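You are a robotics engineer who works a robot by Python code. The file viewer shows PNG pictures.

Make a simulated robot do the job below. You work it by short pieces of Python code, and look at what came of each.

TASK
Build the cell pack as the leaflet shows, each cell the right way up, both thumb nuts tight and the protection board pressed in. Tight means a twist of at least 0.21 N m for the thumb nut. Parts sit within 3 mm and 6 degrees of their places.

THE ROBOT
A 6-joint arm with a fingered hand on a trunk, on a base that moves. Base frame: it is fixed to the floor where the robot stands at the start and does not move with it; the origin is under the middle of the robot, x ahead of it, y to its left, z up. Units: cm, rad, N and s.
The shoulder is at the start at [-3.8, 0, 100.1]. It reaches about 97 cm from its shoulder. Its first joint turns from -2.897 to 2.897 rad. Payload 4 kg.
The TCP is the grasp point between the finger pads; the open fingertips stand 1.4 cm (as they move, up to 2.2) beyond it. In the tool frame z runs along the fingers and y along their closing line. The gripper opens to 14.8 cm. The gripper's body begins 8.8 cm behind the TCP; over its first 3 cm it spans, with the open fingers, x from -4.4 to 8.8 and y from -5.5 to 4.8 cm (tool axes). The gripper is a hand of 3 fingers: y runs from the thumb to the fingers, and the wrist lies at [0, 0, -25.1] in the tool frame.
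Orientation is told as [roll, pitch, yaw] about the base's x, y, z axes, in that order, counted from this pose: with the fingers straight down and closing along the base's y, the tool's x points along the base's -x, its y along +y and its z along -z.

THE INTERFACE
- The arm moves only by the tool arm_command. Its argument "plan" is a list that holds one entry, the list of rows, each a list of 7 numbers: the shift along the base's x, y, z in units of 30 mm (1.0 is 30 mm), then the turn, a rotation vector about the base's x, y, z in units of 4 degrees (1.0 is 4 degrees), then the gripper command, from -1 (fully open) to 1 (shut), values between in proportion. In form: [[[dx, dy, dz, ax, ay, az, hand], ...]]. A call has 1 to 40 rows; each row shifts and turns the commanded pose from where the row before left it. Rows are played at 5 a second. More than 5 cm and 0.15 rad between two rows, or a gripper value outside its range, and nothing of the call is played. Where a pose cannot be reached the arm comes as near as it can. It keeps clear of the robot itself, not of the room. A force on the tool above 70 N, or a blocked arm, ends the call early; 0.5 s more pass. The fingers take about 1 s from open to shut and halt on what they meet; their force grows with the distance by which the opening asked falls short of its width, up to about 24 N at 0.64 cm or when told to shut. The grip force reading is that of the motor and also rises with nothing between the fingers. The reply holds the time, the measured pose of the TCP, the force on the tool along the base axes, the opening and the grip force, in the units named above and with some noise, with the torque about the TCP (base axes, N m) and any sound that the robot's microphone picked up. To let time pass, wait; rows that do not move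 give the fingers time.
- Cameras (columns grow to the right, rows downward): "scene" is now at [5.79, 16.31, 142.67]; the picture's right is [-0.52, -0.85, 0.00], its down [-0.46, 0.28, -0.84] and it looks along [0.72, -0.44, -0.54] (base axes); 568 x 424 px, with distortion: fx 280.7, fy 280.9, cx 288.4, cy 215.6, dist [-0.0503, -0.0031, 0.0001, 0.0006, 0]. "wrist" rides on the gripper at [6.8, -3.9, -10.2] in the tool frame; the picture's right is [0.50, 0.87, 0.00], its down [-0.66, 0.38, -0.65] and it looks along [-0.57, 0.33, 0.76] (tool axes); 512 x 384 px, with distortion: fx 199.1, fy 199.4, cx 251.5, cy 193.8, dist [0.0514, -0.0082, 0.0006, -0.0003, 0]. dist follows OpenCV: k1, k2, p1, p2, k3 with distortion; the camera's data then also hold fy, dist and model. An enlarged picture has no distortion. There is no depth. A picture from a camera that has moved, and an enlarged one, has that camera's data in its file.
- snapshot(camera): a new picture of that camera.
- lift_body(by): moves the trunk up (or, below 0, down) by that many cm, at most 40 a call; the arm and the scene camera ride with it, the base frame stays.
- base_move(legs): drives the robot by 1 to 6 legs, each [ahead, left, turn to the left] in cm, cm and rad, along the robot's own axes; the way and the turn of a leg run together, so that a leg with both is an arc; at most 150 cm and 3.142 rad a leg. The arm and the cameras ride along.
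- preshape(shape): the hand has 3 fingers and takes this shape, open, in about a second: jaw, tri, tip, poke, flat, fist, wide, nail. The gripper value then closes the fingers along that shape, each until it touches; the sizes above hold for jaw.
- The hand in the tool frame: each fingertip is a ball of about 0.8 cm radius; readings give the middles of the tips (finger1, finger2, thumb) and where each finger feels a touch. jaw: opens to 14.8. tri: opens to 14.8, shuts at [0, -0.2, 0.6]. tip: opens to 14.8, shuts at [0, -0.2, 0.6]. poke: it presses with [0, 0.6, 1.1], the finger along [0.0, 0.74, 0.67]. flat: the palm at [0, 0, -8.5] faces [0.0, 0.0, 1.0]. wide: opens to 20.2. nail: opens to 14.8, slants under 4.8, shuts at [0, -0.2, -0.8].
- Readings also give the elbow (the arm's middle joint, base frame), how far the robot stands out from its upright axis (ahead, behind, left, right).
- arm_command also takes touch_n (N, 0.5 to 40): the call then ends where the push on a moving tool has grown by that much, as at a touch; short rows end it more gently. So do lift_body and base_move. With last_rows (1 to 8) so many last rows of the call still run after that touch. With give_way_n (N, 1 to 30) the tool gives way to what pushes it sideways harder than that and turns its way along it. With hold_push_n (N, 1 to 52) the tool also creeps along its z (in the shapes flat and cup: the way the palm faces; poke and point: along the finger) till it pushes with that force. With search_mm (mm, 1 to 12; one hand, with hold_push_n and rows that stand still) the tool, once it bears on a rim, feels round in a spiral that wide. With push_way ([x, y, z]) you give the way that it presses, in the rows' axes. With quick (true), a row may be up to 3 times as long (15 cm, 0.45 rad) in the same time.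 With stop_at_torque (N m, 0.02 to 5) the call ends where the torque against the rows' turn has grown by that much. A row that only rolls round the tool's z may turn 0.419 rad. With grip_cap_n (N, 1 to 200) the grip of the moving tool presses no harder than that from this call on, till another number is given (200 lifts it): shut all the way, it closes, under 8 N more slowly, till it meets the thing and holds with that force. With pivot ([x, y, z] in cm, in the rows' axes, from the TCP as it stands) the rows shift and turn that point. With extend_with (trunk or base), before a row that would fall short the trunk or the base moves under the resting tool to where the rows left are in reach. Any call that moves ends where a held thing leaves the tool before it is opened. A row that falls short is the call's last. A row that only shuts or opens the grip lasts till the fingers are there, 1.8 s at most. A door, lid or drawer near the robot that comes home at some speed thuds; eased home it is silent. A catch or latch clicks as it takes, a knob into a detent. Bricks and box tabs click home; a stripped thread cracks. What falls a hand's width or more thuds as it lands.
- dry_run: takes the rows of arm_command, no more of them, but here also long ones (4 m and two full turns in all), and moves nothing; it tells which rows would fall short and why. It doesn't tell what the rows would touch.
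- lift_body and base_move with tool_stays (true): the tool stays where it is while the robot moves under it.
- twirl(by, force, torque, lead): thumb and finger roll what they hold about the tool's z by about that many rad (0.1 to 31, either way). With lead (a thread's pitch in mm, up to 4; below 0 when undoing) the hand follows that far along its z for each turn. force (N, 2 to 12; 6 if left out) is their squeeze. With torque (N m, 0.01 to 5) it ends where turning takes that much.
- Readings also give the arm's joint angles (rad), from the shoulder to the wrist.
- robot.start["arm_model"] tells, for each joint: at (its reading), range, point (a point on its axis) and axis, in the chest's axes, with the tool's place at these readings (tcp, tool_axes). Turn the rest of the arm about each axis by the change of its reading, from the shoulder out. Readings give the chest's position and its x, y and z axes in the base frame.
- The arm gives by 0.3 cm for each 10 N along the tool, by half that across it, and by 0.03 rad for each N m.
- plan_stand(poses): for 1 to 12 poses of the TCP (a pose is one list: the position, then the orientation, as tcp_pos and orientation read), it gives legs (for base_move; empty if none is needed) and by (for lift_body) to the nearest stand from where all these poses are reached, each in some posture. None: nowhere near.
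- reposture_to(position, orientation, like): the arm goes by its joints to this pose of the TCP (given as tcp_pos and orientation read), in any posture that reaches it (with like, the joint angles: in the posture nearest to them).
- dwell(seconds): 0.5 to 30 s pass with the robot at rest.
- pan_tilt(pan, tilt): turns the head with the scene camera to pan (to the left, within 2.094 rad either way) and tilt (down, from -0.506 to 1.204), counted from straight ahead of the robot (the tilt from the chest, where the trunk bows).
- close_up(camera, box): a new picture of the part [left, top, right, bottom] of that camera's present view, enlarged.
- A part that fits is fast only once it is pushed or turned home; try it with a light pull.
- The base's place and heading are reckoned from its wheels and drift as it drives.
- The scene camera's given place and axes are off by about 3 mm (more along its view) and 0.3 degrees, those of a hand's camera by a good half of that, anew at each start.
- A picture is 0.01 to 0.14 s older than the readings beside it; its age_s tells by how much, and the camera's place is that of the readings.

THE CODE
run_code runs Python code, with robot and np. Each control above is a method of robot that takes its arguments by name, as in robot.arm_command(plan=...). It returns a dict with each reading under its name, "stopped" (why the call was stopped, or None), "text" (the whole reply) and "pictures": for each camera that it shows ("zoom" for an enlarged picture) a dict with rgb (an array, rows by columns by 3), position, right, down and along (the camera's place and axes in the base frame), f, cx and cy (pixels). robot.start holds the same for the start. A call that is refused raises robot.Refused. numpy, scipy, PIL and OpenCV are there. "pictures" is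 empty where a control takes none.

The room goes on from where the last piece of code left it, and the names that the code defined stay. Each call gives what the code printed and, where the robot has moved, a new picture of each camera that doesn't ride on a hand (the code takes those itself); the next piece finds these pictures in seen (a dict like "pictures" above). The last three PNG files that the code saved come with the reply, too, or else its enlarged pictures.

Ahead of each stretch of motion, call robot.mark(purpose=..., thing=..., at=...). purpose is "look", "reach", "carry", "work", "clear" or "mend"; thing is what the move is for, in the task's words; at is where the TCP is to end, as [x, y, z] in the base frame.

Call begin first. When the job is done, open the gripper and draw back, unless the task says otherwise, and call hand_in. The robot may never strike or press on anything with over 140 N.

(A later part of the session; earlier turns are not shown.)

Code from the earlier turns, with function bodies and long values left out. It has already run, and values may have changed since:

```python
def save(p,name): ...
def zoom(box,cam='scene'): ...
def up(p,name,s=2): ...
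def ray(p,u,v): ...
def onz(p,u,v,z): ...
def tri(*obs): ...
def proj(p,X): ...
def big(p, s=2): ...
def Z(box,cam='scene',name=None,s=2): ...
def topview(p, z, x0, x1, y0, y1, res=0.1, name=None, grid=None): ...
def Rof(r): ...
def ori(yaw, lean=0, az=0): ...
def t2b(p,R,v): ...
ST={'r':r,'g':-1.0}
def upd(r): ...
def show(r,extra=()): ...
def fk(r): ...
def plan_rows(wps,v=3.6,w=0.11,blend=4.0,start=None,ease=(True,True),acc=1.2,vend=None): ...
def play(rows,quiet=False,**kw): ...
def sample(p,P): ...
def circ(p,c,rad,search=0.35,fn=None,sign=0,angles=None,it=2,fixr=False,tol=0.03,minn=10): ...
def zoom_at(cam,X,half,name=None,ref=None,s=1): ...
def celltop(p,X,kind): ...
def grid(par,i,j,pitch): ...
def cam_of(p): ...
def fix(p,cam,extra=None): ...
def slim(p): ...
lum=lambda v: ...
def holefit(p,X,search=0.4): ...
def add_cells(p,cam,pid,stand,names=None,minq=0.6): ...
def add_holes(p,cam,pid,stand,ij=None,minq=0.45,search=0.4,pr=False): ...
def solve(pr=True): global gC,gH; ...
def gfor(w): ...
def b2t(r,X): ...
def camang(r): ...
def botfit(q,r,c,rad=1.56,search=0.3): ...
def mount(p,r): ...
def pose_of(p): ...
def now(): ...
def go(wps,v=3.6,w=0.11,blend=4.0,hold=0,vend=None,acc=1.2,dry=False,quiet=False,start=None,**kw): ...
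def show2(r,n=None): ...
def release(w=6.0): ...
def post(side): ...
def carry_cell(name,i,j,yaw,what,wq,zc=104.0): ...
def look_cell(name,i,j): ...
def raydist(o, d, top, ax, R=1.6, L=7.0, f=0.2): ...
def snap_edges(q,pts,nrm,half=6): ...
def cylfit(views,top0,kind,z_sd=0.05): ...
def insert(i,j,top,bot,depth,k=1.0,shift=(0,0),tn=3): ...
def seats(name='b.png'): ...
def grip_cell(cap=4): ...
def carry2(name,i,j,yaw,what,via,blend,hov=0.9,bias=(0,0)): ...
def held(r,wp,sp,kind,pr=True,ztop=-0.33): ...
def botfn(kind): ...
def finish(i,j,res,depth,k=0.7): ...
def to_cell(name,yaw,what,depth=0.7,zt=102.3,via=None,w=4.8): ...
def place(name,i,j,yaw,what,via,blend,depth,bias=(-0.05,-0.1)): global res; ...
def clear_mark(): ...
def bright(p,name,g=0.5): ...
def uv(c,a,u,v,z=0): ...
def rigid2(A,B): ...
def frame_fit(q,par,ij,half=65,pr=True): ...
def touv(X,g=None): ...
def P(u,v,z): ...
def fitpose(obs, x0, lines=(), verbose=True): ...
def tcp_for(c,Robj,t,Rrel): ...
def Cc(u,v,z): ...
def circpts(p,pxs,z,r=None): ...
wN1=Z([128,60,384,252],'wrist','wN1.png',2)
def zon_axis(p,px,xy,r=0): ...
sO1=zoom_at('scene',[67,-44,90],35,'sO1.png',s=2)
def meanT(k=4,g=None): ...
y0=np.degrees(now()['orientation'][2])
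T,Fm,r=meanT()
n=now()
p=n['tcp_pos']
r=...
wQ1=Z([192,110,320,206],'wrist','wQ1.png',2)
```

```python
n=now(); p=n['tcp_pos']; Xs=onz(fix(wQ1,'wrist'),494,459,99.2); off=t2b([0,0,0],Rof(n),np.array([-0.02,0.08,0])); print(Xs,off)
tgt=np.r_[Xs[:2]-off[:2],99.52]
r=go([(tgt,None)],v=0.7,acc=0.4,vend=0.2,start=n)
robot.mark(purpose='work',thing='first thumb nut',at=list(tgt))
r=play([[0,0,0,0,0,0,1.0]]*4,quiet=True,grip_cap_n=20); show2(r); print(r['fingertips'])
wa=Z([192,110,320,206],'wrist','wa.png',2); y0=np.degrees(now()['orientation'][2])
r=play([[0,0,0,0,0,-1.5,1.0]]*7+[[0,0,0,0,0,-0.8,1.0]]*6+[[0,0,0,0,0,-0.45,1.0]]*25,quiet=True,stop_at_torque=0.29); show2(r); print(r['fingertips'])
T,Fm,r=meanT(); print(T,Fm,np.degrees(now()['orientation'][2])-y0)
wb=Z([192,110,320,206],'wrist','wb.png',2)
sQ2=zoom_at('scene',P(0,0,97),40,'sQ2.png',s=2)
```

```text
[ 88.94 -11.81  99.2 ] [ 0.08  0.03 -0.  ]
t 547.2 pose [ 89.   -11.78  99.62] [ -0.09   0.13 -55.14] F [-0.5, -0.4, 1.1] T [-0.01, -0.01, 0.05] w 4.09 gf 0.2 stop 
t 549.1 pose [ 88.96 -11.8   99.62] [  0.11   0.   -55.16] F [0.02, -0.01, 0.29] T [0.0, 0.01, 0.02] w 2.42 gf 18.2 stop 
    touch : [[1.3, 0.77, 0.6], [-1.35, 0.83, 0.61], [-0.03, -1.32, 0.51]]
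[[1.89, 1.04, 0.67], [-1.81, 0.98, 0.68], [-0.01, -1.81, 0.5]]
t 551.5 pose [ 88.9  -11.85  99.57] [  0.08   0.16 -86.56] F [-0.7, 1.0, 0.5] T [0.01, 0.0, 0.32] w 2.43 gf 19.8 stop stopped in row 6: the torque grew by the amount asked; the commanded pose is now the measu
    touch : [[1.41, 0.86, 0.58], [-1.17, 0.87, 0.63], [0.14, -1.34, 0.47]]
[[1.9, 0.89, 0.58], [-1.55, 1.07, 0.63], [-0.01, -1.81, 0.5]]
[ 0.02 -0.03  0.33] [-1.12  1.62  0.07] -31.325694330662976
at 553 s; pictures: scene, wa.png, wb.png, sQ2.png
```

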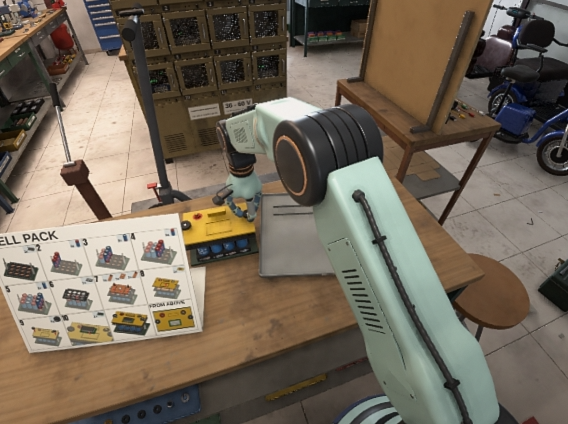

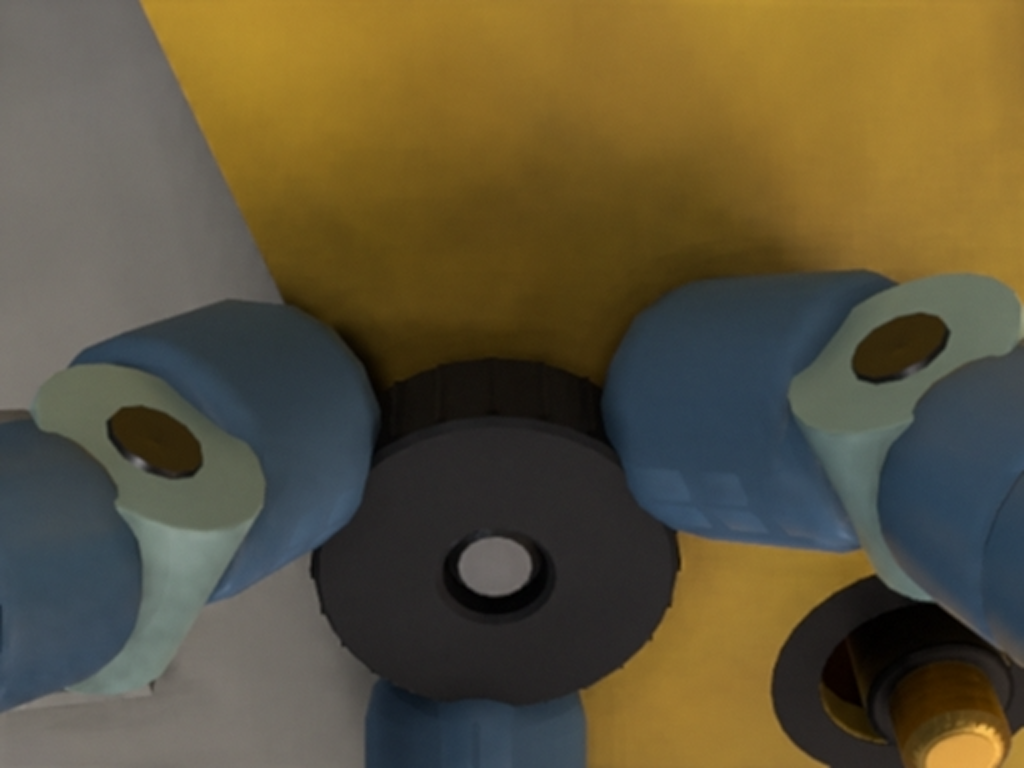

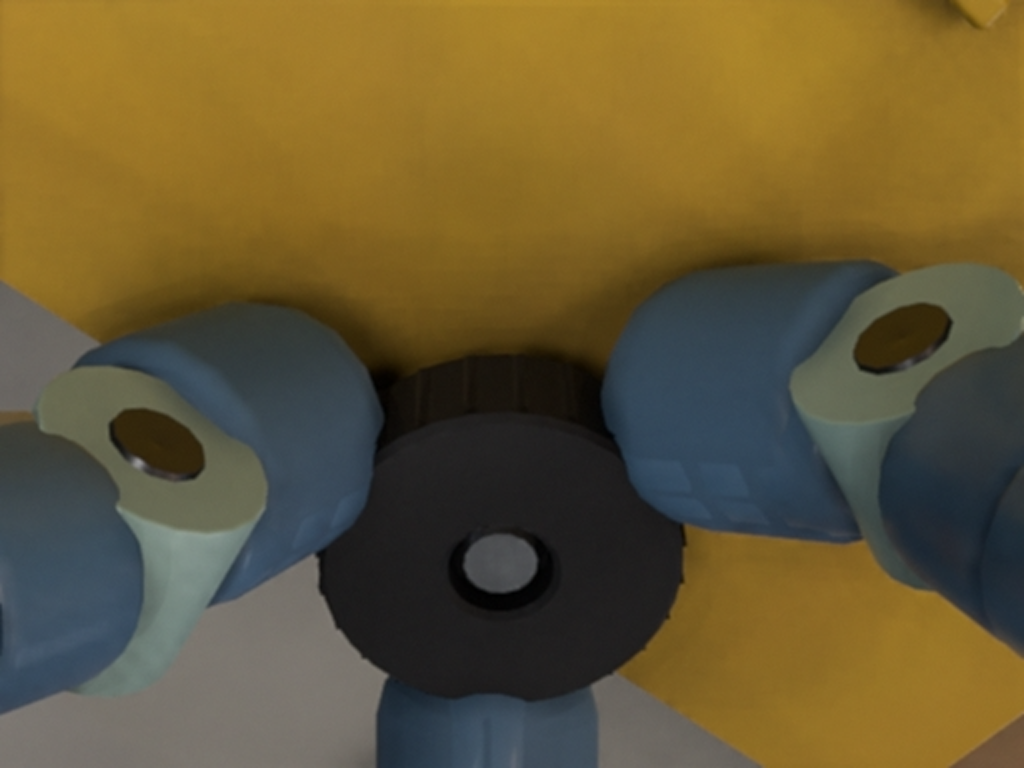

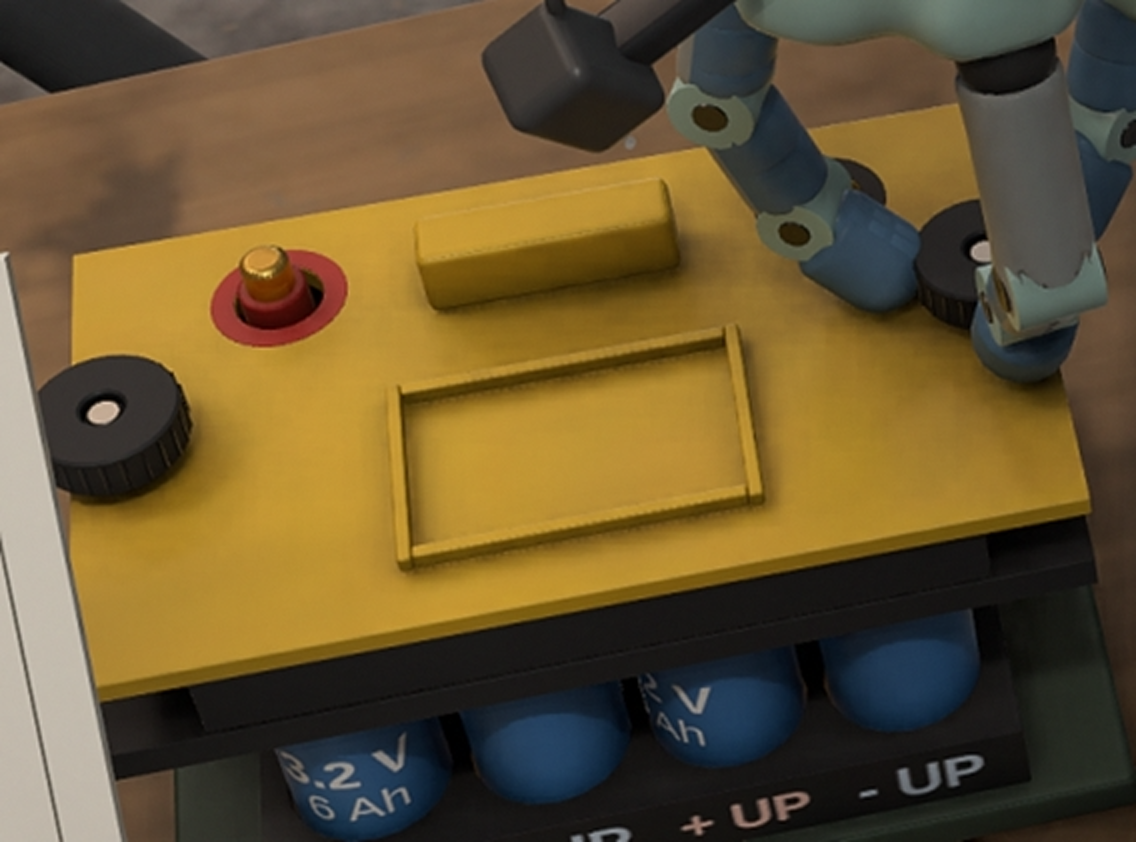

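```python
T0,F0,r=meanT(4); y0=np.degrees(now()['orientation'][2])
r=play([[0,0,0,0,0,-0.35,1.0]]*3,quiet=True); show2(r)
T1,F1,r=meanT(6); print(T0,T1,F1,np.degrees(now()['orientation'][2])-y0); print(r['fingertips'])
wc=Z([192,110,320,206],'wrist',None,2)
bright(wa,'wa.png',0.5); bright(wb,'wb.png',0.5); bright(wc,'wc.png',0.5)
```

```text
t 555.9 pose [ 88.87 -11.68  99.53] [  0.4    0.3  -90.67] F [0.3, 3.6, 0.0] T [0.0, -0.05, 0.34] w 2.42 gf 20.4 stop 
    touch : [[1.33, 0.86, 0.59], [-1.35, 0.82, 0.7], [0.03, -1.37, 0.54]]
[ 0.01 -0.02  0.35] [-0.   -0.04  0.36] [-0.22  2.92 -0.17] -4.244900716655067
[[1.79, 1.11, 0.63], [-1.74, 0.95, 0.6], [-0.01, -1.81, 0.5]]
at 560 s; pictures: scene, wa.png, wb.png, wc.png
```

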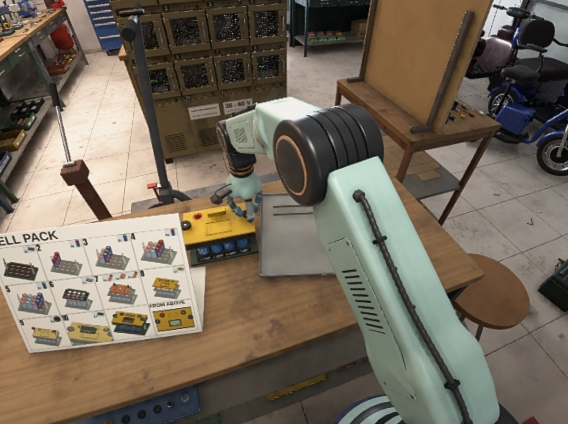

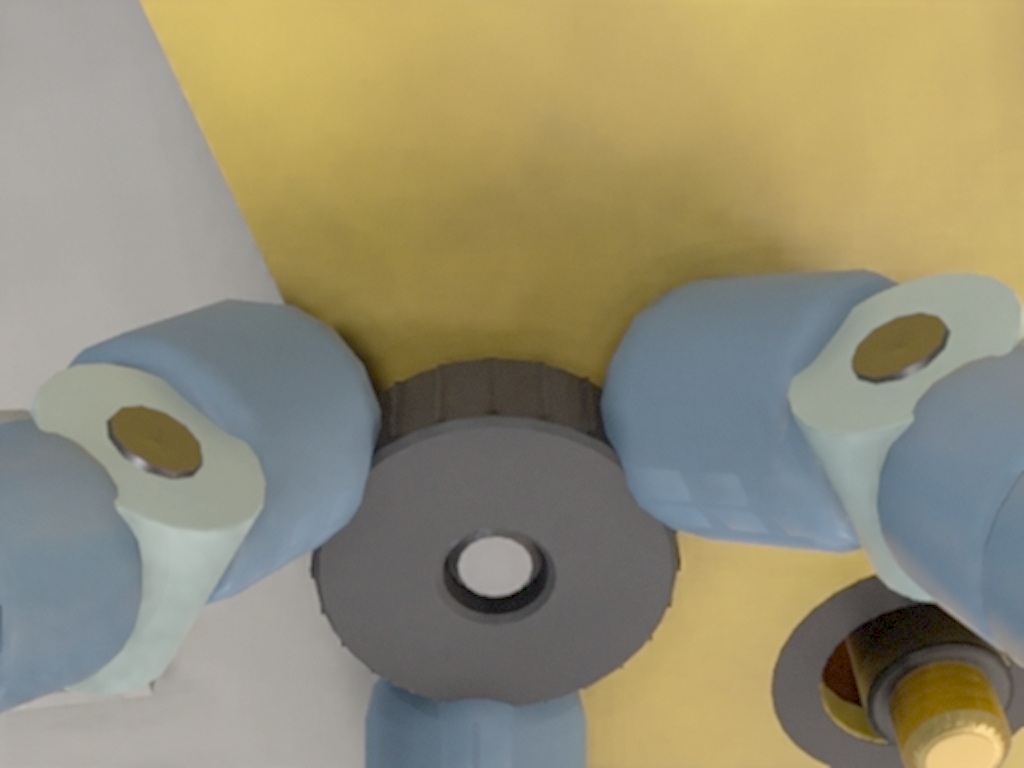

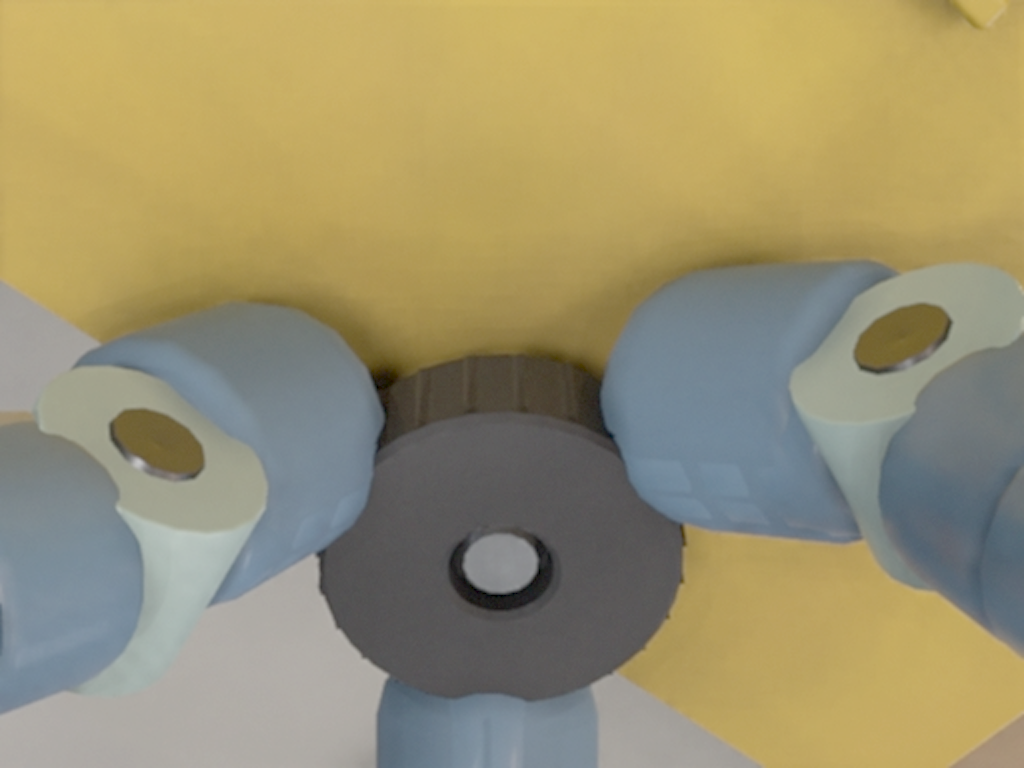

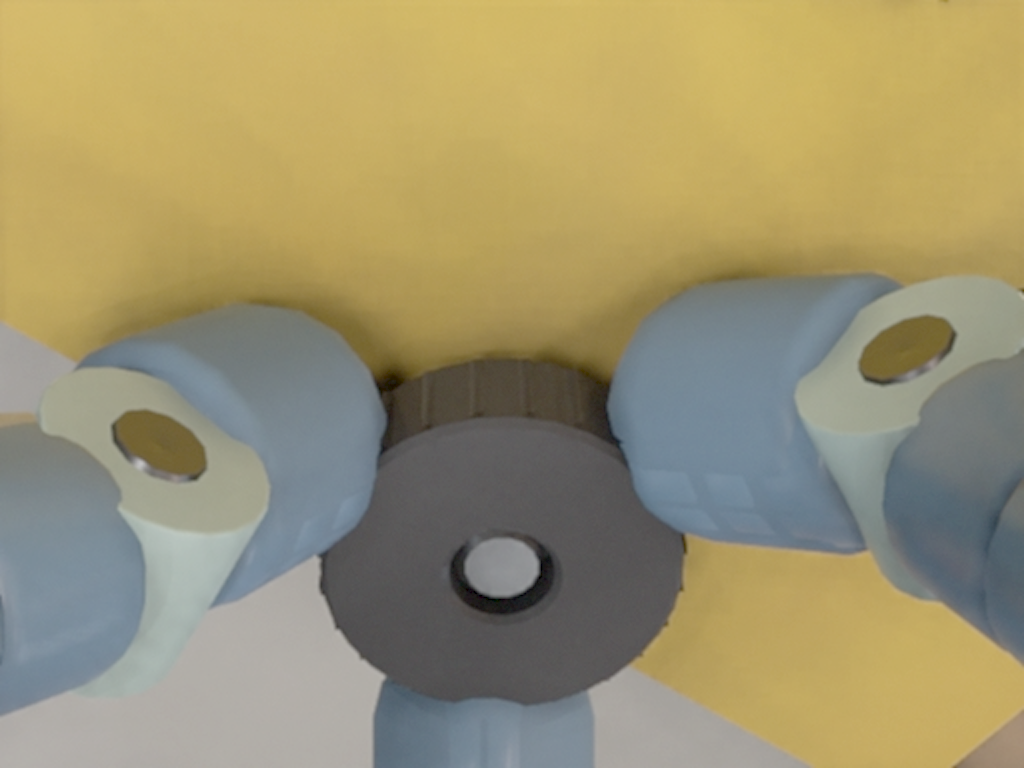

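```python
pw=fix(wN1,'wrist'); ps=fix(sO1,'scene')
print('rim',[onz(pw,760,172,z) for z in (89.3,89.7)],'board front',onz(pw,760,241,88.8))
B={k:onz(ps,*px,z) for k,px,z in [('fl',(67,524),88.8),('fr',(415,509),88.8),('bl',(26,345),88.8),('hbl',(73,324),90.1),('hbr',(352,312),90.1),('hfl',(104,459),90.1),('hfr',(392,447),90.1)]}
for k in B: print(k,B[k])
cB=(B['fr']+B['bl'])/2; print(cB,(B['hbl']+B['hfr'])/2)
n=now(); p=n['tcp_pos']
robot.mark(purpose='clear',thing='first thumb nut',at=[p[0],p[1],103])
r=play([[0,0,0.02,0,0,0,gfor(4.2)]],quiet=True); show2(r); print(r['fingertips'])
g=uv([cB[0],cB[1],0],np.radians(-17.1),0,-0.75,0)
robot.mark(purpose='reach',thing='protection board',at=[g[0],g[1],90.3])
n=now(); p=n['tcp_pos']
r=go([([p[0],p[1],103.0],None),([79,-25,101.5],ori(-52)),([g[0],g[1],97.5],ori(-19)),([g[0],g[1],94.0],ori(-17.1))],v=4.0,w=0.14,acc=1.2,blend=[1.5,5,2])
print(r['fingertips'])
wB1=Z([128,60,384,252],'wrist','wB1.png',2)
sB1=zoom_at('scene',[69,-38.5,90],25,'sB1.png',s=2)
sB0=zoom_at('scene',P(0,0,97),40,'sB0.png',s=2)
```

```text
rim [array([ 64.97, -40.19,  89.3 ]), array([ 64.81, -40.27,  89.7 ])] board front [ 66.43 -40.18  88.8 ]
fl [ 68.25 -34.72  88.8 ]
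fr [ 66.38 -40.78  88.8 ]
bl [ 72.   -35.89  88.8 ]
hbl [ 71.36 -36.3   90.1 ]
hbr [ 69.84 -41.25  90.1 ]
hfl [ 68.55 -35.4   90.1 ]
hfr [ 67.01 -40.37  90.1 ]
[ 69.19 -38.33  88.8 ] [ 69.18 -38.34  90.1 ]
t 561.3 pose [ 88.94 -11.9   99.6 ] [  0.3    0.13 -91.21] F [0.4, 0.7, 0.0] T [0.0, 0.01, 0.0] w 4.34 gf 0.0 stop 
[[2.62, 1.54, 0.7], [-2.47, 1.46, 0.6], [0.03, -2.93, 0.5]]
t 564.7 pose [ 69.   -39.23  93.95] [  0.14   0.06 -16.96] F [-0.3, 0.2, -0.1] T [-0.01, 0.01, 0.05] w 4.34 gf 0.0 stop 
[[2.5, 1.39, 0.58], [-2.49, 1.4, 0.62], [0.03, -2.93, 0.5]]
at 565 s; pictures: scene, wB1.png, sB1.png, sB0.png
```

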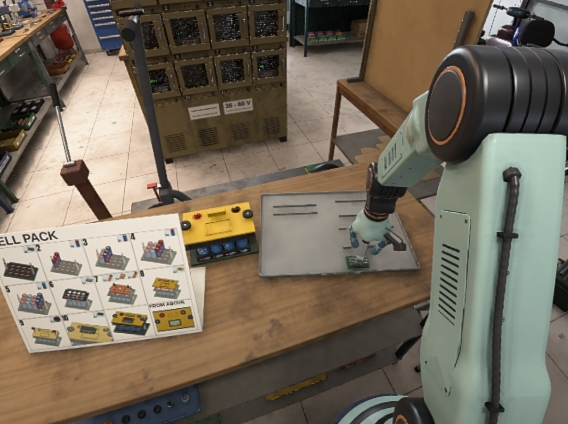

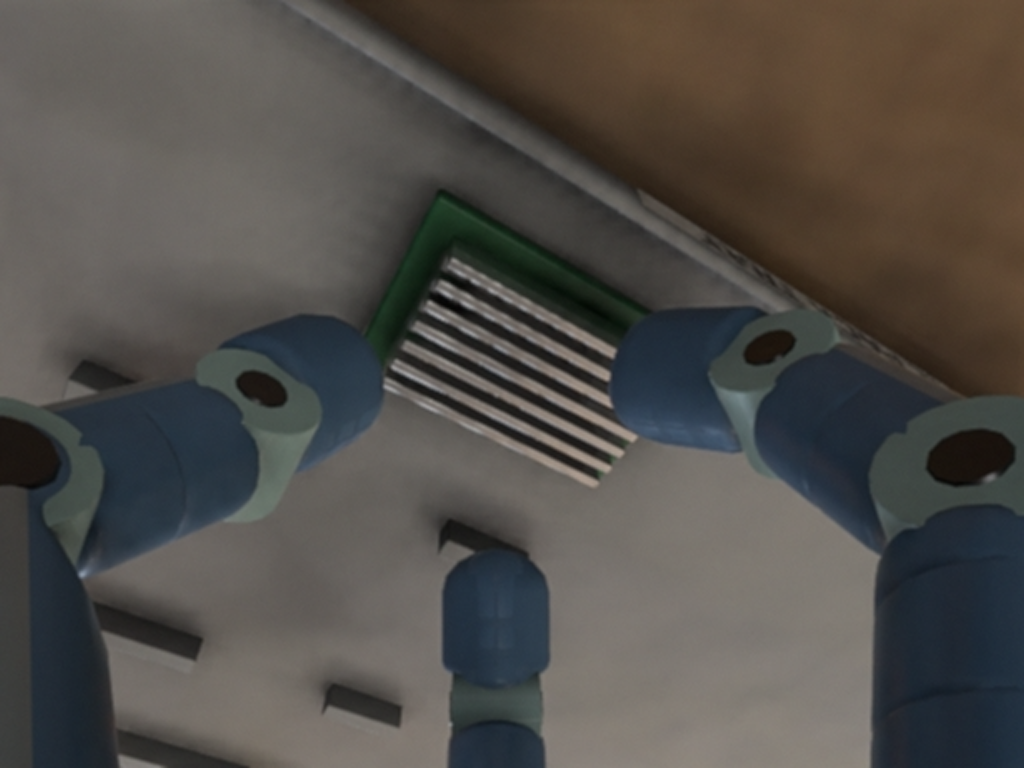

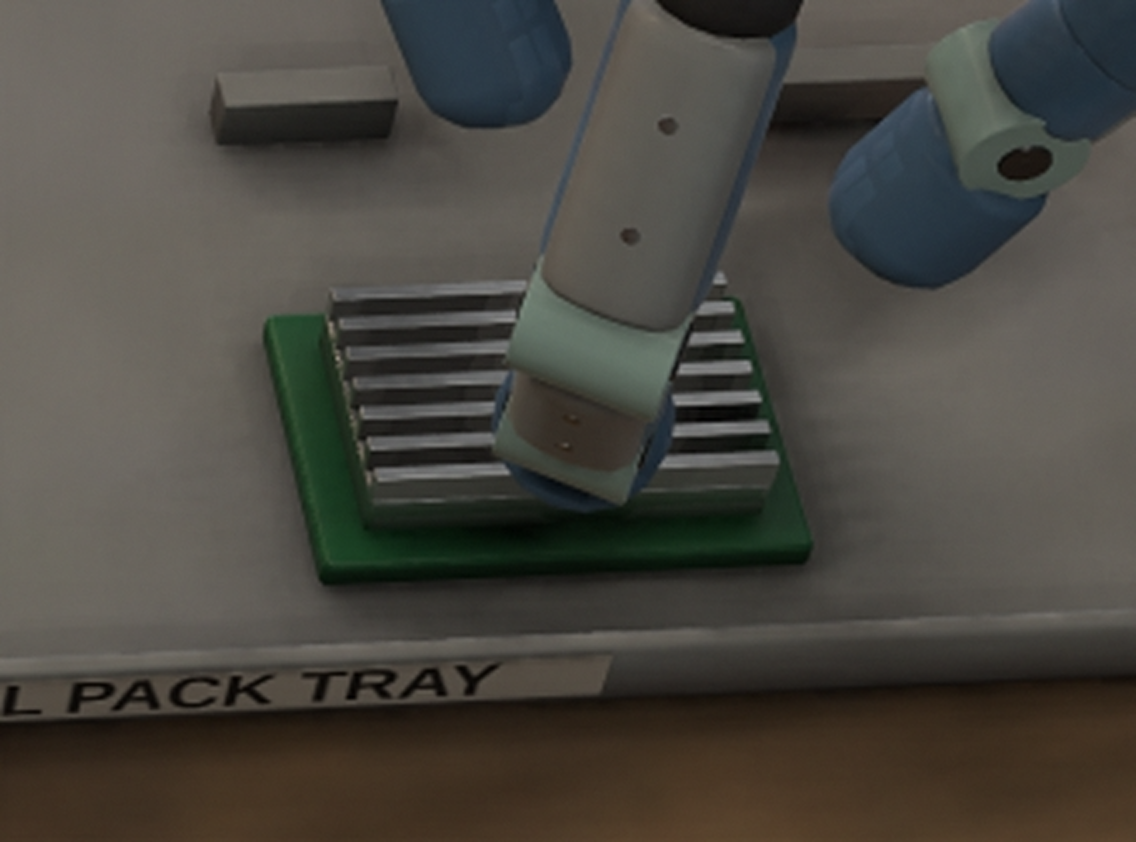

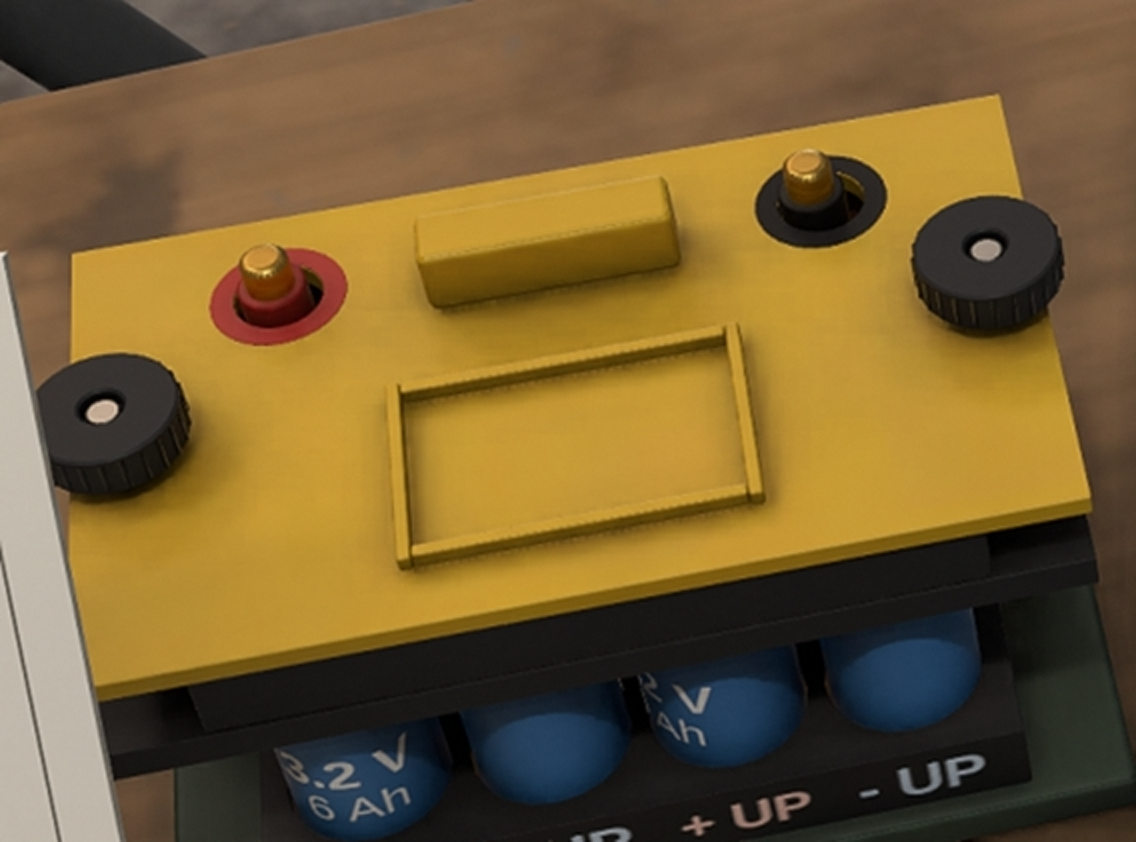

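```python
pw=fix(wB1,'wrist'); ps=fix(sB1,'scene'); n=now()
for k,a_,b_ in [('fr',(441,194),(811,546)),('h_fr',(451,257),(778,461)),('h_bl',(595,487),(331,290)),('h_br',(382,386),(724,272))]:
    X,e=tri((pw,*a_),(ps,*b_)); print(k,X,np.round(e,2)); B['t'+k]=X
for k,px,z in [('fl',(321,570),88.78),('fr',(811,546),88.78),('bl',(264,318),88.78),('hfl',(375,481),90.05),('hfr',(778,461),90.05),('hbl',(331,290),90.05),('hbr',(724,272),90.05)]: print(k,onz(ps,*px,z))
p0=fix(sB0,'scene')
for k,px in [('s_bl',(387,385)),('s_br',(738,323)),('s_fr',(764,493)),('s_fl',(397,562)),('in_bl',(402,398)),('in_br',(725,336)),('in_fr',(748,484)),('in_fl',(411,545))]: print(k,touv(onz(p0,*px,98.2)))
print('studs',touv(onz(p0,986,250,99.2)),touv(onz(p0,102,411,99.2)))
print('cover',[touv(onz(p0,*px,97.87)) for px in [(72,254),(999,95),(1090,499)]])
```

```text
fr [ 66.47 -40.86  88.69] [0.03 0.03]
h_fr [ 67.14 -40.5   89.86] [0.03 0.03]
h_bl [ 71.48 -36.39  89.92] [0.01 0.01]
h_br [ 69.96 -41.35  89.94] [0.02 0.02]
fl [ 68.29 -34.72  88.78]
fr [ 66.46 -40.81  88.78]
bl [ 72.03 -35.9   88.78]
hfl [ 68.56 -35.43  90.05]
hfr [ 67.07 -40.4   90.05]
hbl [ 71.38 -36.33  90.05]
hbr [ 69.88 -41.29  90.05]
s_bl [ 0.29  3.5  98.2 ]
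s_br [ 0.22 -3.57 98.2 ]
s_fr [-4.53 -3.54 98.2 ]
s_fl [-4.5   3.55 98.2 ]
in_bl [-0.14  3.22 98.2 ]
in_br [-0.08 -3.27 98.2 ]
in_fr [-4.22 -3.27 98.2 ]
in_fl [-4.13  3.26 98.2 ]
studs [ 0.02 -8.77 99.2 ] [ 0.03  8.82 99.2 ]
cover [array([ 6.1 ,  9.76, 97.87]), array([ 5.98, -9.84, 97.87]), array([-6.03, -9.76, 97.87])]
at 565 s; pictures: none, as the robot has not moved
```

```python
cB=np.array([69.27,-38.40,88.72]); aB=np.radians(-16.9)
g=uv([cB[0],cB[1],0],aB,0.0,-0.78,90.2)
r=go([([g[0],g[1],91.9],ori(-16.9)),(g,ori(-16.9))],v=0.8,acc=0.5,vend=0.15,blend=0.3,touch_n=2.5)
print(r['fingertips'],g)
wB2=Z([128,60,384,252],'wrist','wB2.png',2)
```

```text
t 566.8 pose [ 68.98 -39.02  90.33] [  0.02  -0.08 -17.  ] F [1.1, 0.0, 0.5] T [0.02, 0.05, -0.01] w 4.36 gf 0.2 stop 
    touch : [[3.33, 1.69, 0.53], None, None]
[[2.38, 1.41, 0.61], [-2.49, 1.4, 0.62], [0.03, -2.93, 0.5]] [ 69.04 -39.15  90.2 ]
at 567 s; pictures: scene, wB2.png
```

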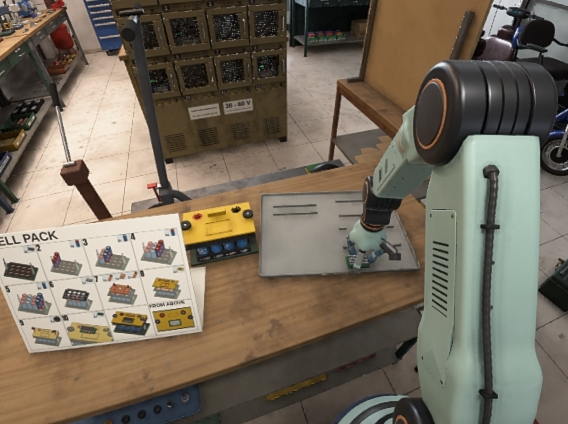

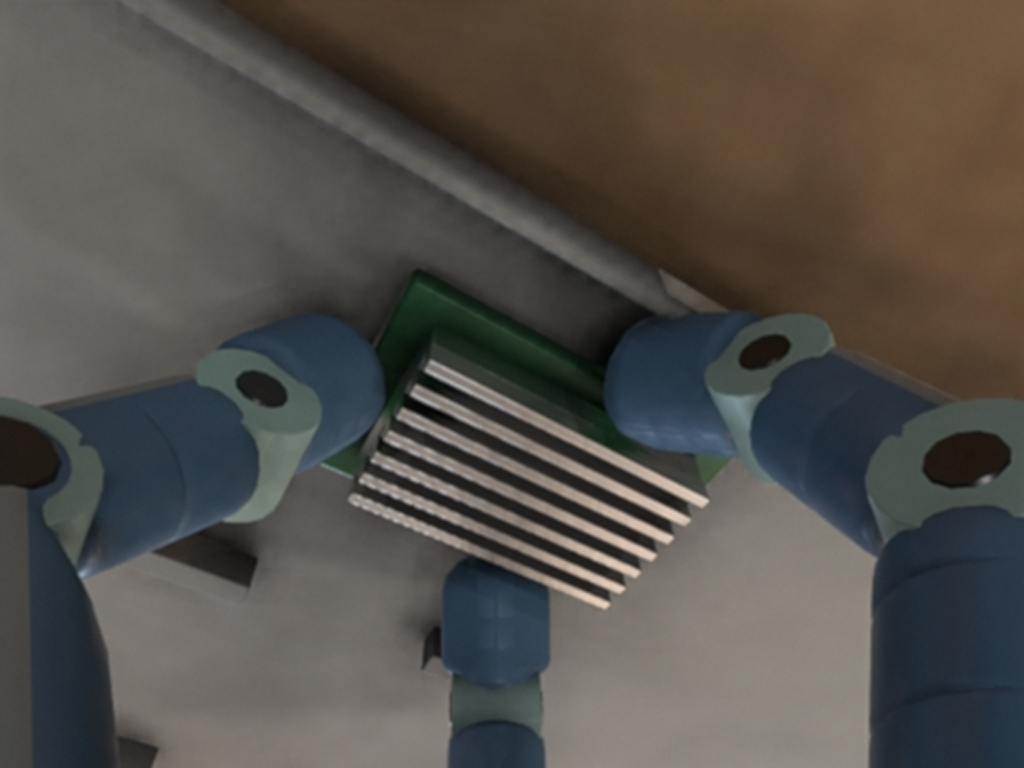

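```python
r=play([[0.01,-0.005,-0.05,0,0,0,gfor(3.9)],[0,0,0,0,0,0,1.0]]+[[0,0,0,0,0,0,1.0]]*3,quiet=True,grip_cap_n=5); show2(r); print(r['fingertips'])
wB3=Z([128,60,384,252],'wrist','wB3.png',2)
sB3=zoom_at('scene',[69,-38.5,90],25,'sB3.png',s=2)
```

```text
t 568.0 pose [ 68.98 -39.01  90.17] [ -0.04  -0.11 -17.  ] F [1.05, -0.09, 1.71] T [-0.06, -0.08, -0.02] w 4.1 gf 4.7 stop 
    touch : [[2.01, 1.67, 1.31], [-2.05, 1.48, 1.37], [0.0, -2.45, 1.0]]
[[2.29, 1.33, 0.5], [-2.44, 1.33, 0.61], [0.03, -2.7, 0.5]]
at 568 s; pictures: scene, wB3.png, sB3.png
```

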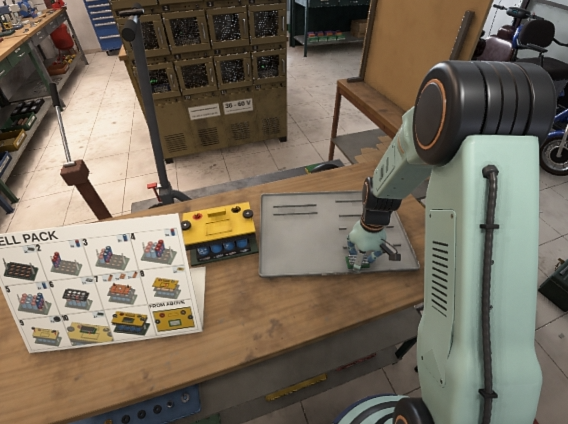

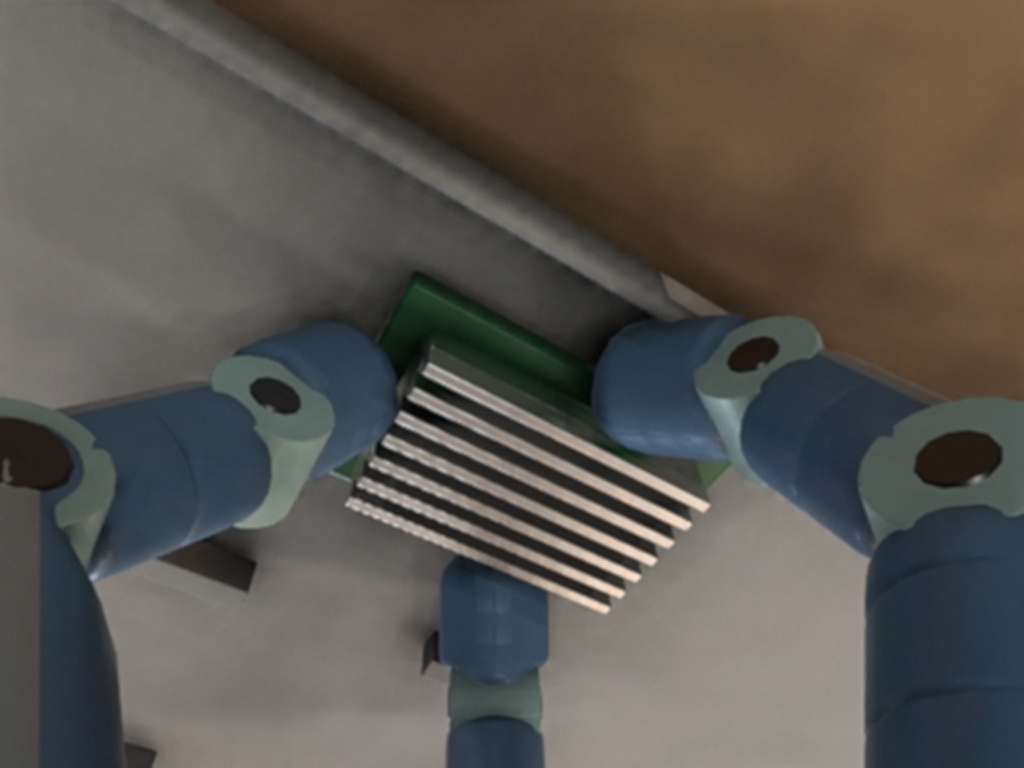

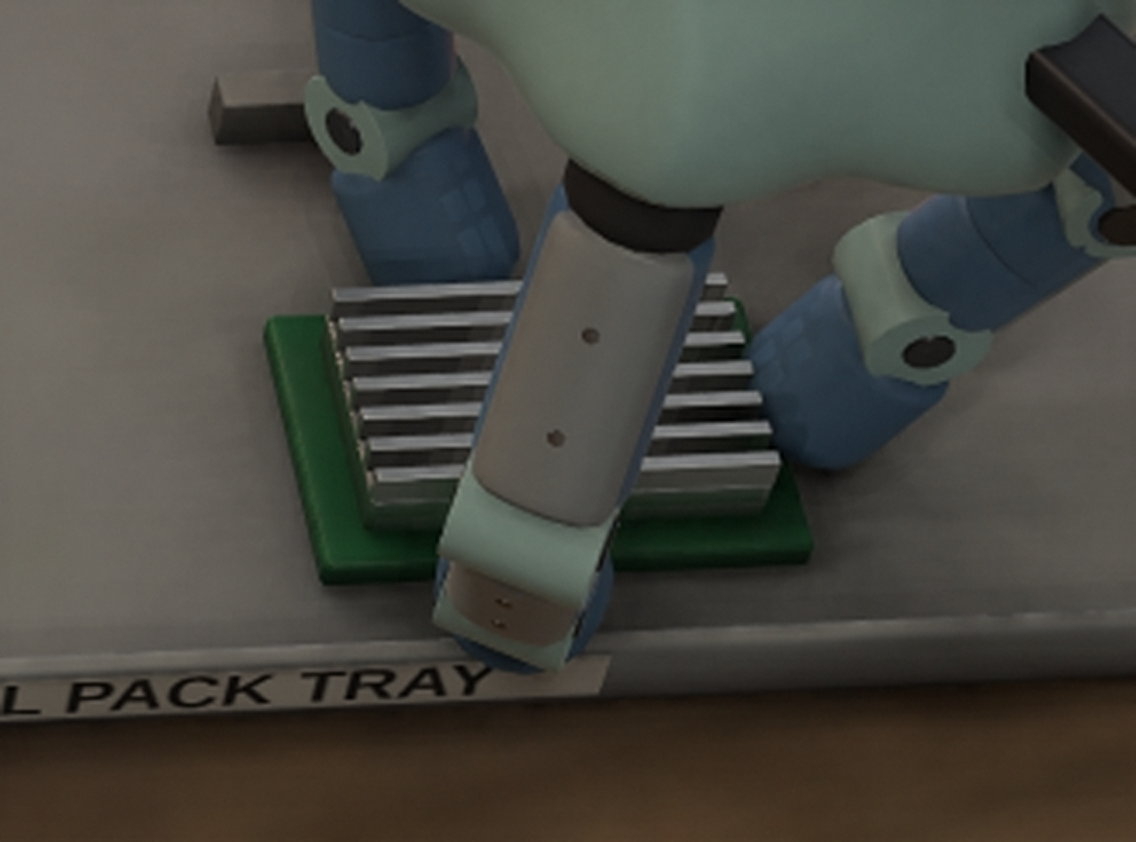

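```python
r=play([[0,0,0.03,0,0,0,1.0]]+[[0,0,0,0,0,0,1.0]]*3,quiet=True,grip_cap_n=12); show2(r); print(r['fingertips'])
wB4=Z([128,60,384,252],'wrist','wB4.png',2)
sB4=zoom_at('scene',[69,-38.5,90],25,'sB4.png',s=2)
```

```text
t 568.9 pose [ 69.04 -39.02  90.14] [ -0.37  -0.06 -16.96] F [-0.26, -0.07, 0.8] T [0.03, -0.04, 0.02] w 4.07 gf 12.0 stop 
    touch : [[1.92, 1.68, 1.36], [-2.05, 1.62, 1.37], [0.0, -2.1, 0.65]]
[[2.28, 1.27, 0.49], [-2.44, 1.33, 0.61], [-0.05, -2.52, 0.32]]
at 569 s; pictures: scene, wB4.png, sB4.png
```

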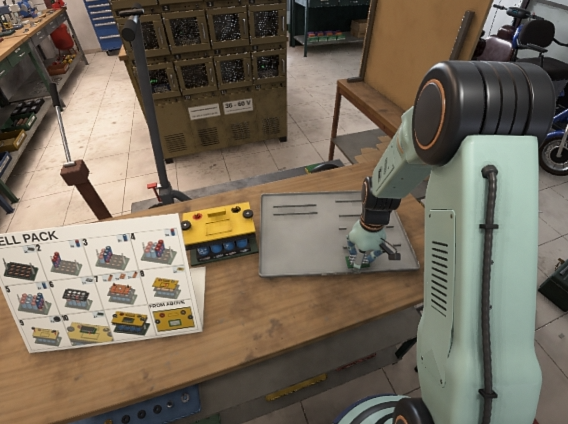

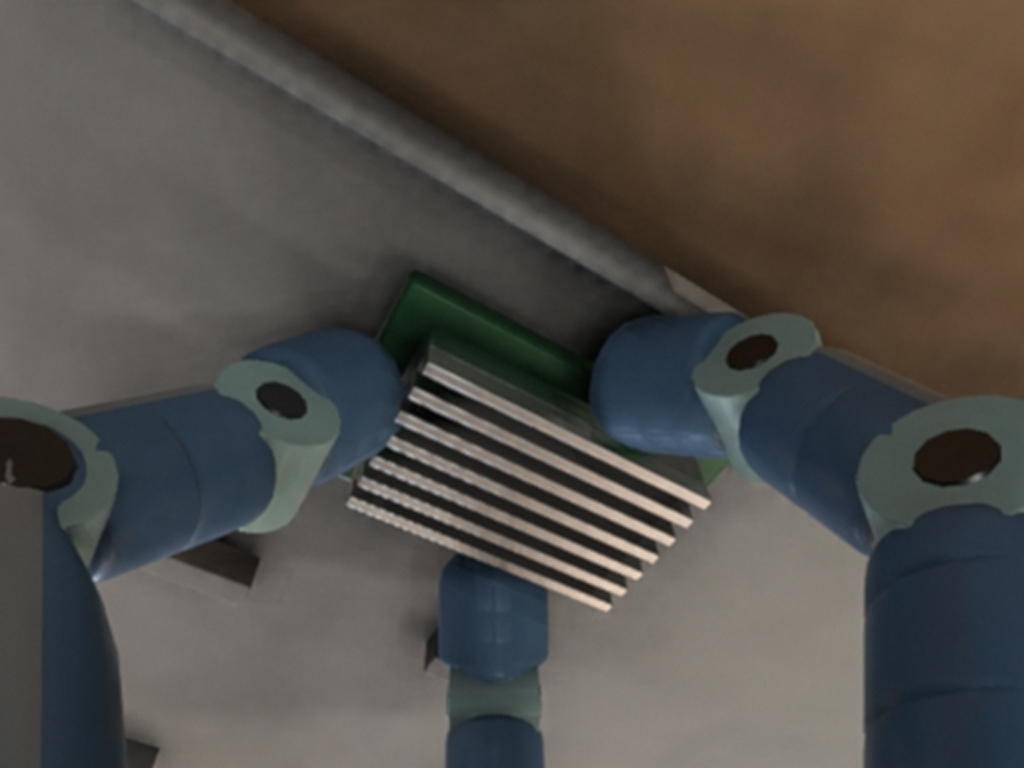

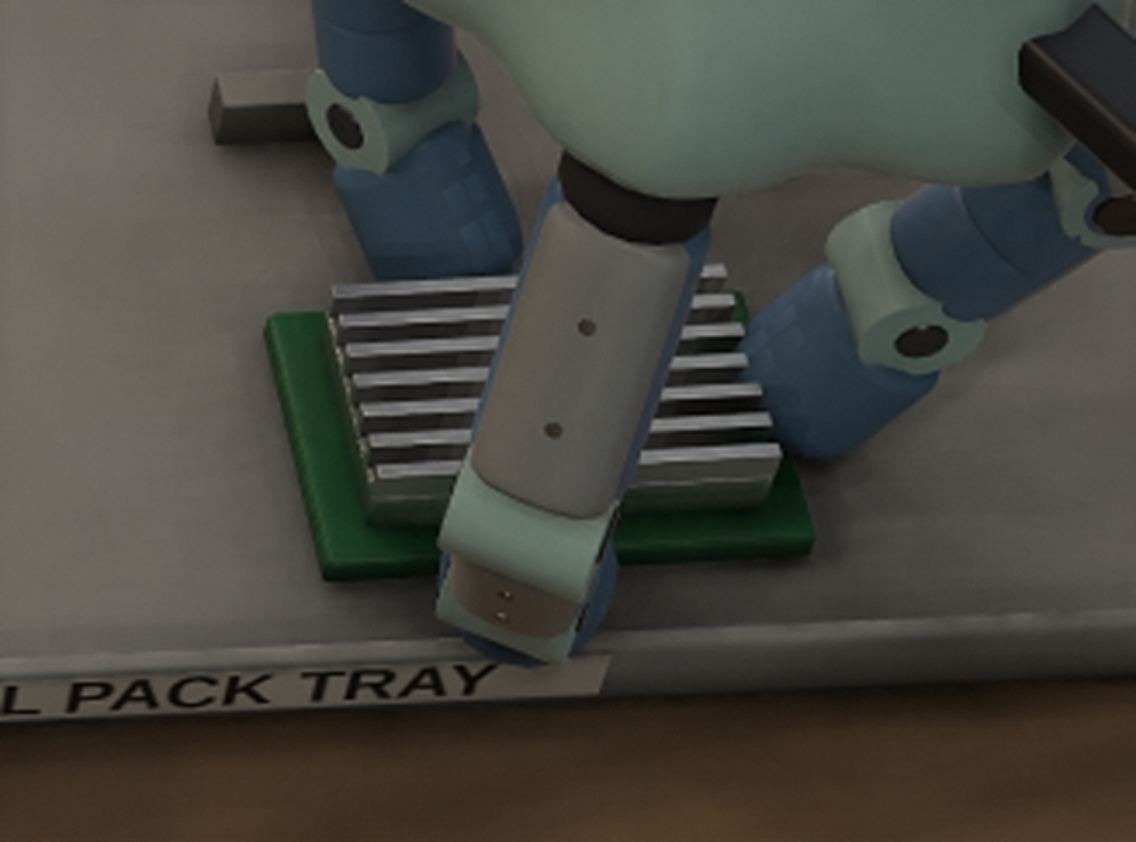

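```python
robot.mark(purpose='mend',thing='protection board',at=[69.04,-39.02,90.33])
r=play([[0.02,-0.006,0.02,0,0,0,gfor(4.5)],[0,0,0,0,0,0,gfor(4.5)]],quiet=True); show2(r); print(r['fingertips'])
r=play([[0,0,0,0,0,0,1.0]]*4,quiet=True,grip_cap_n=6); show2(r); print(r['fingertips'])
wB5=Z([128,60,384,252],'wrist','wB5.png',2)
sB5=zoom_at('scene',[69,-38.5,90],25,'sB5.png',s=2)
```

```text
t 570.2 pose [ 69.08 -39.06  90.16] [ -0.44  -0.01 -16.98] F [0.7, -1.6, 0.8] T [0.01, -0.01, 0.0] w 4.38 gf 0.0 stop 
    touch : [[3.63, 1.78, 0.48], None, None]
[[2.46, 1.55, 0.56], [-2.58, 1.46, 0.61], [0.01, -3.01, 0.56]]
t 571.6 pose [ 69.07 -38.95  90.17] [ -0.33  -0.04 -17.07] F [0.13, -0.43, 1.62] T [0.04, -0.04, 0.03] w 3.45 gf 6.9 stop 
    touch : [[2.01, 1.66, 1.46], [-2.03, 1.6, 1.5], [-0.01, -1.97, 0.76]]
[[2.28, 1.37, 0.57], [-2.27, 1.29, 0.62], [0.04, -2.41, 0.64]]
at 572 s; pictures: scene, wB5.png, sB5.png
```

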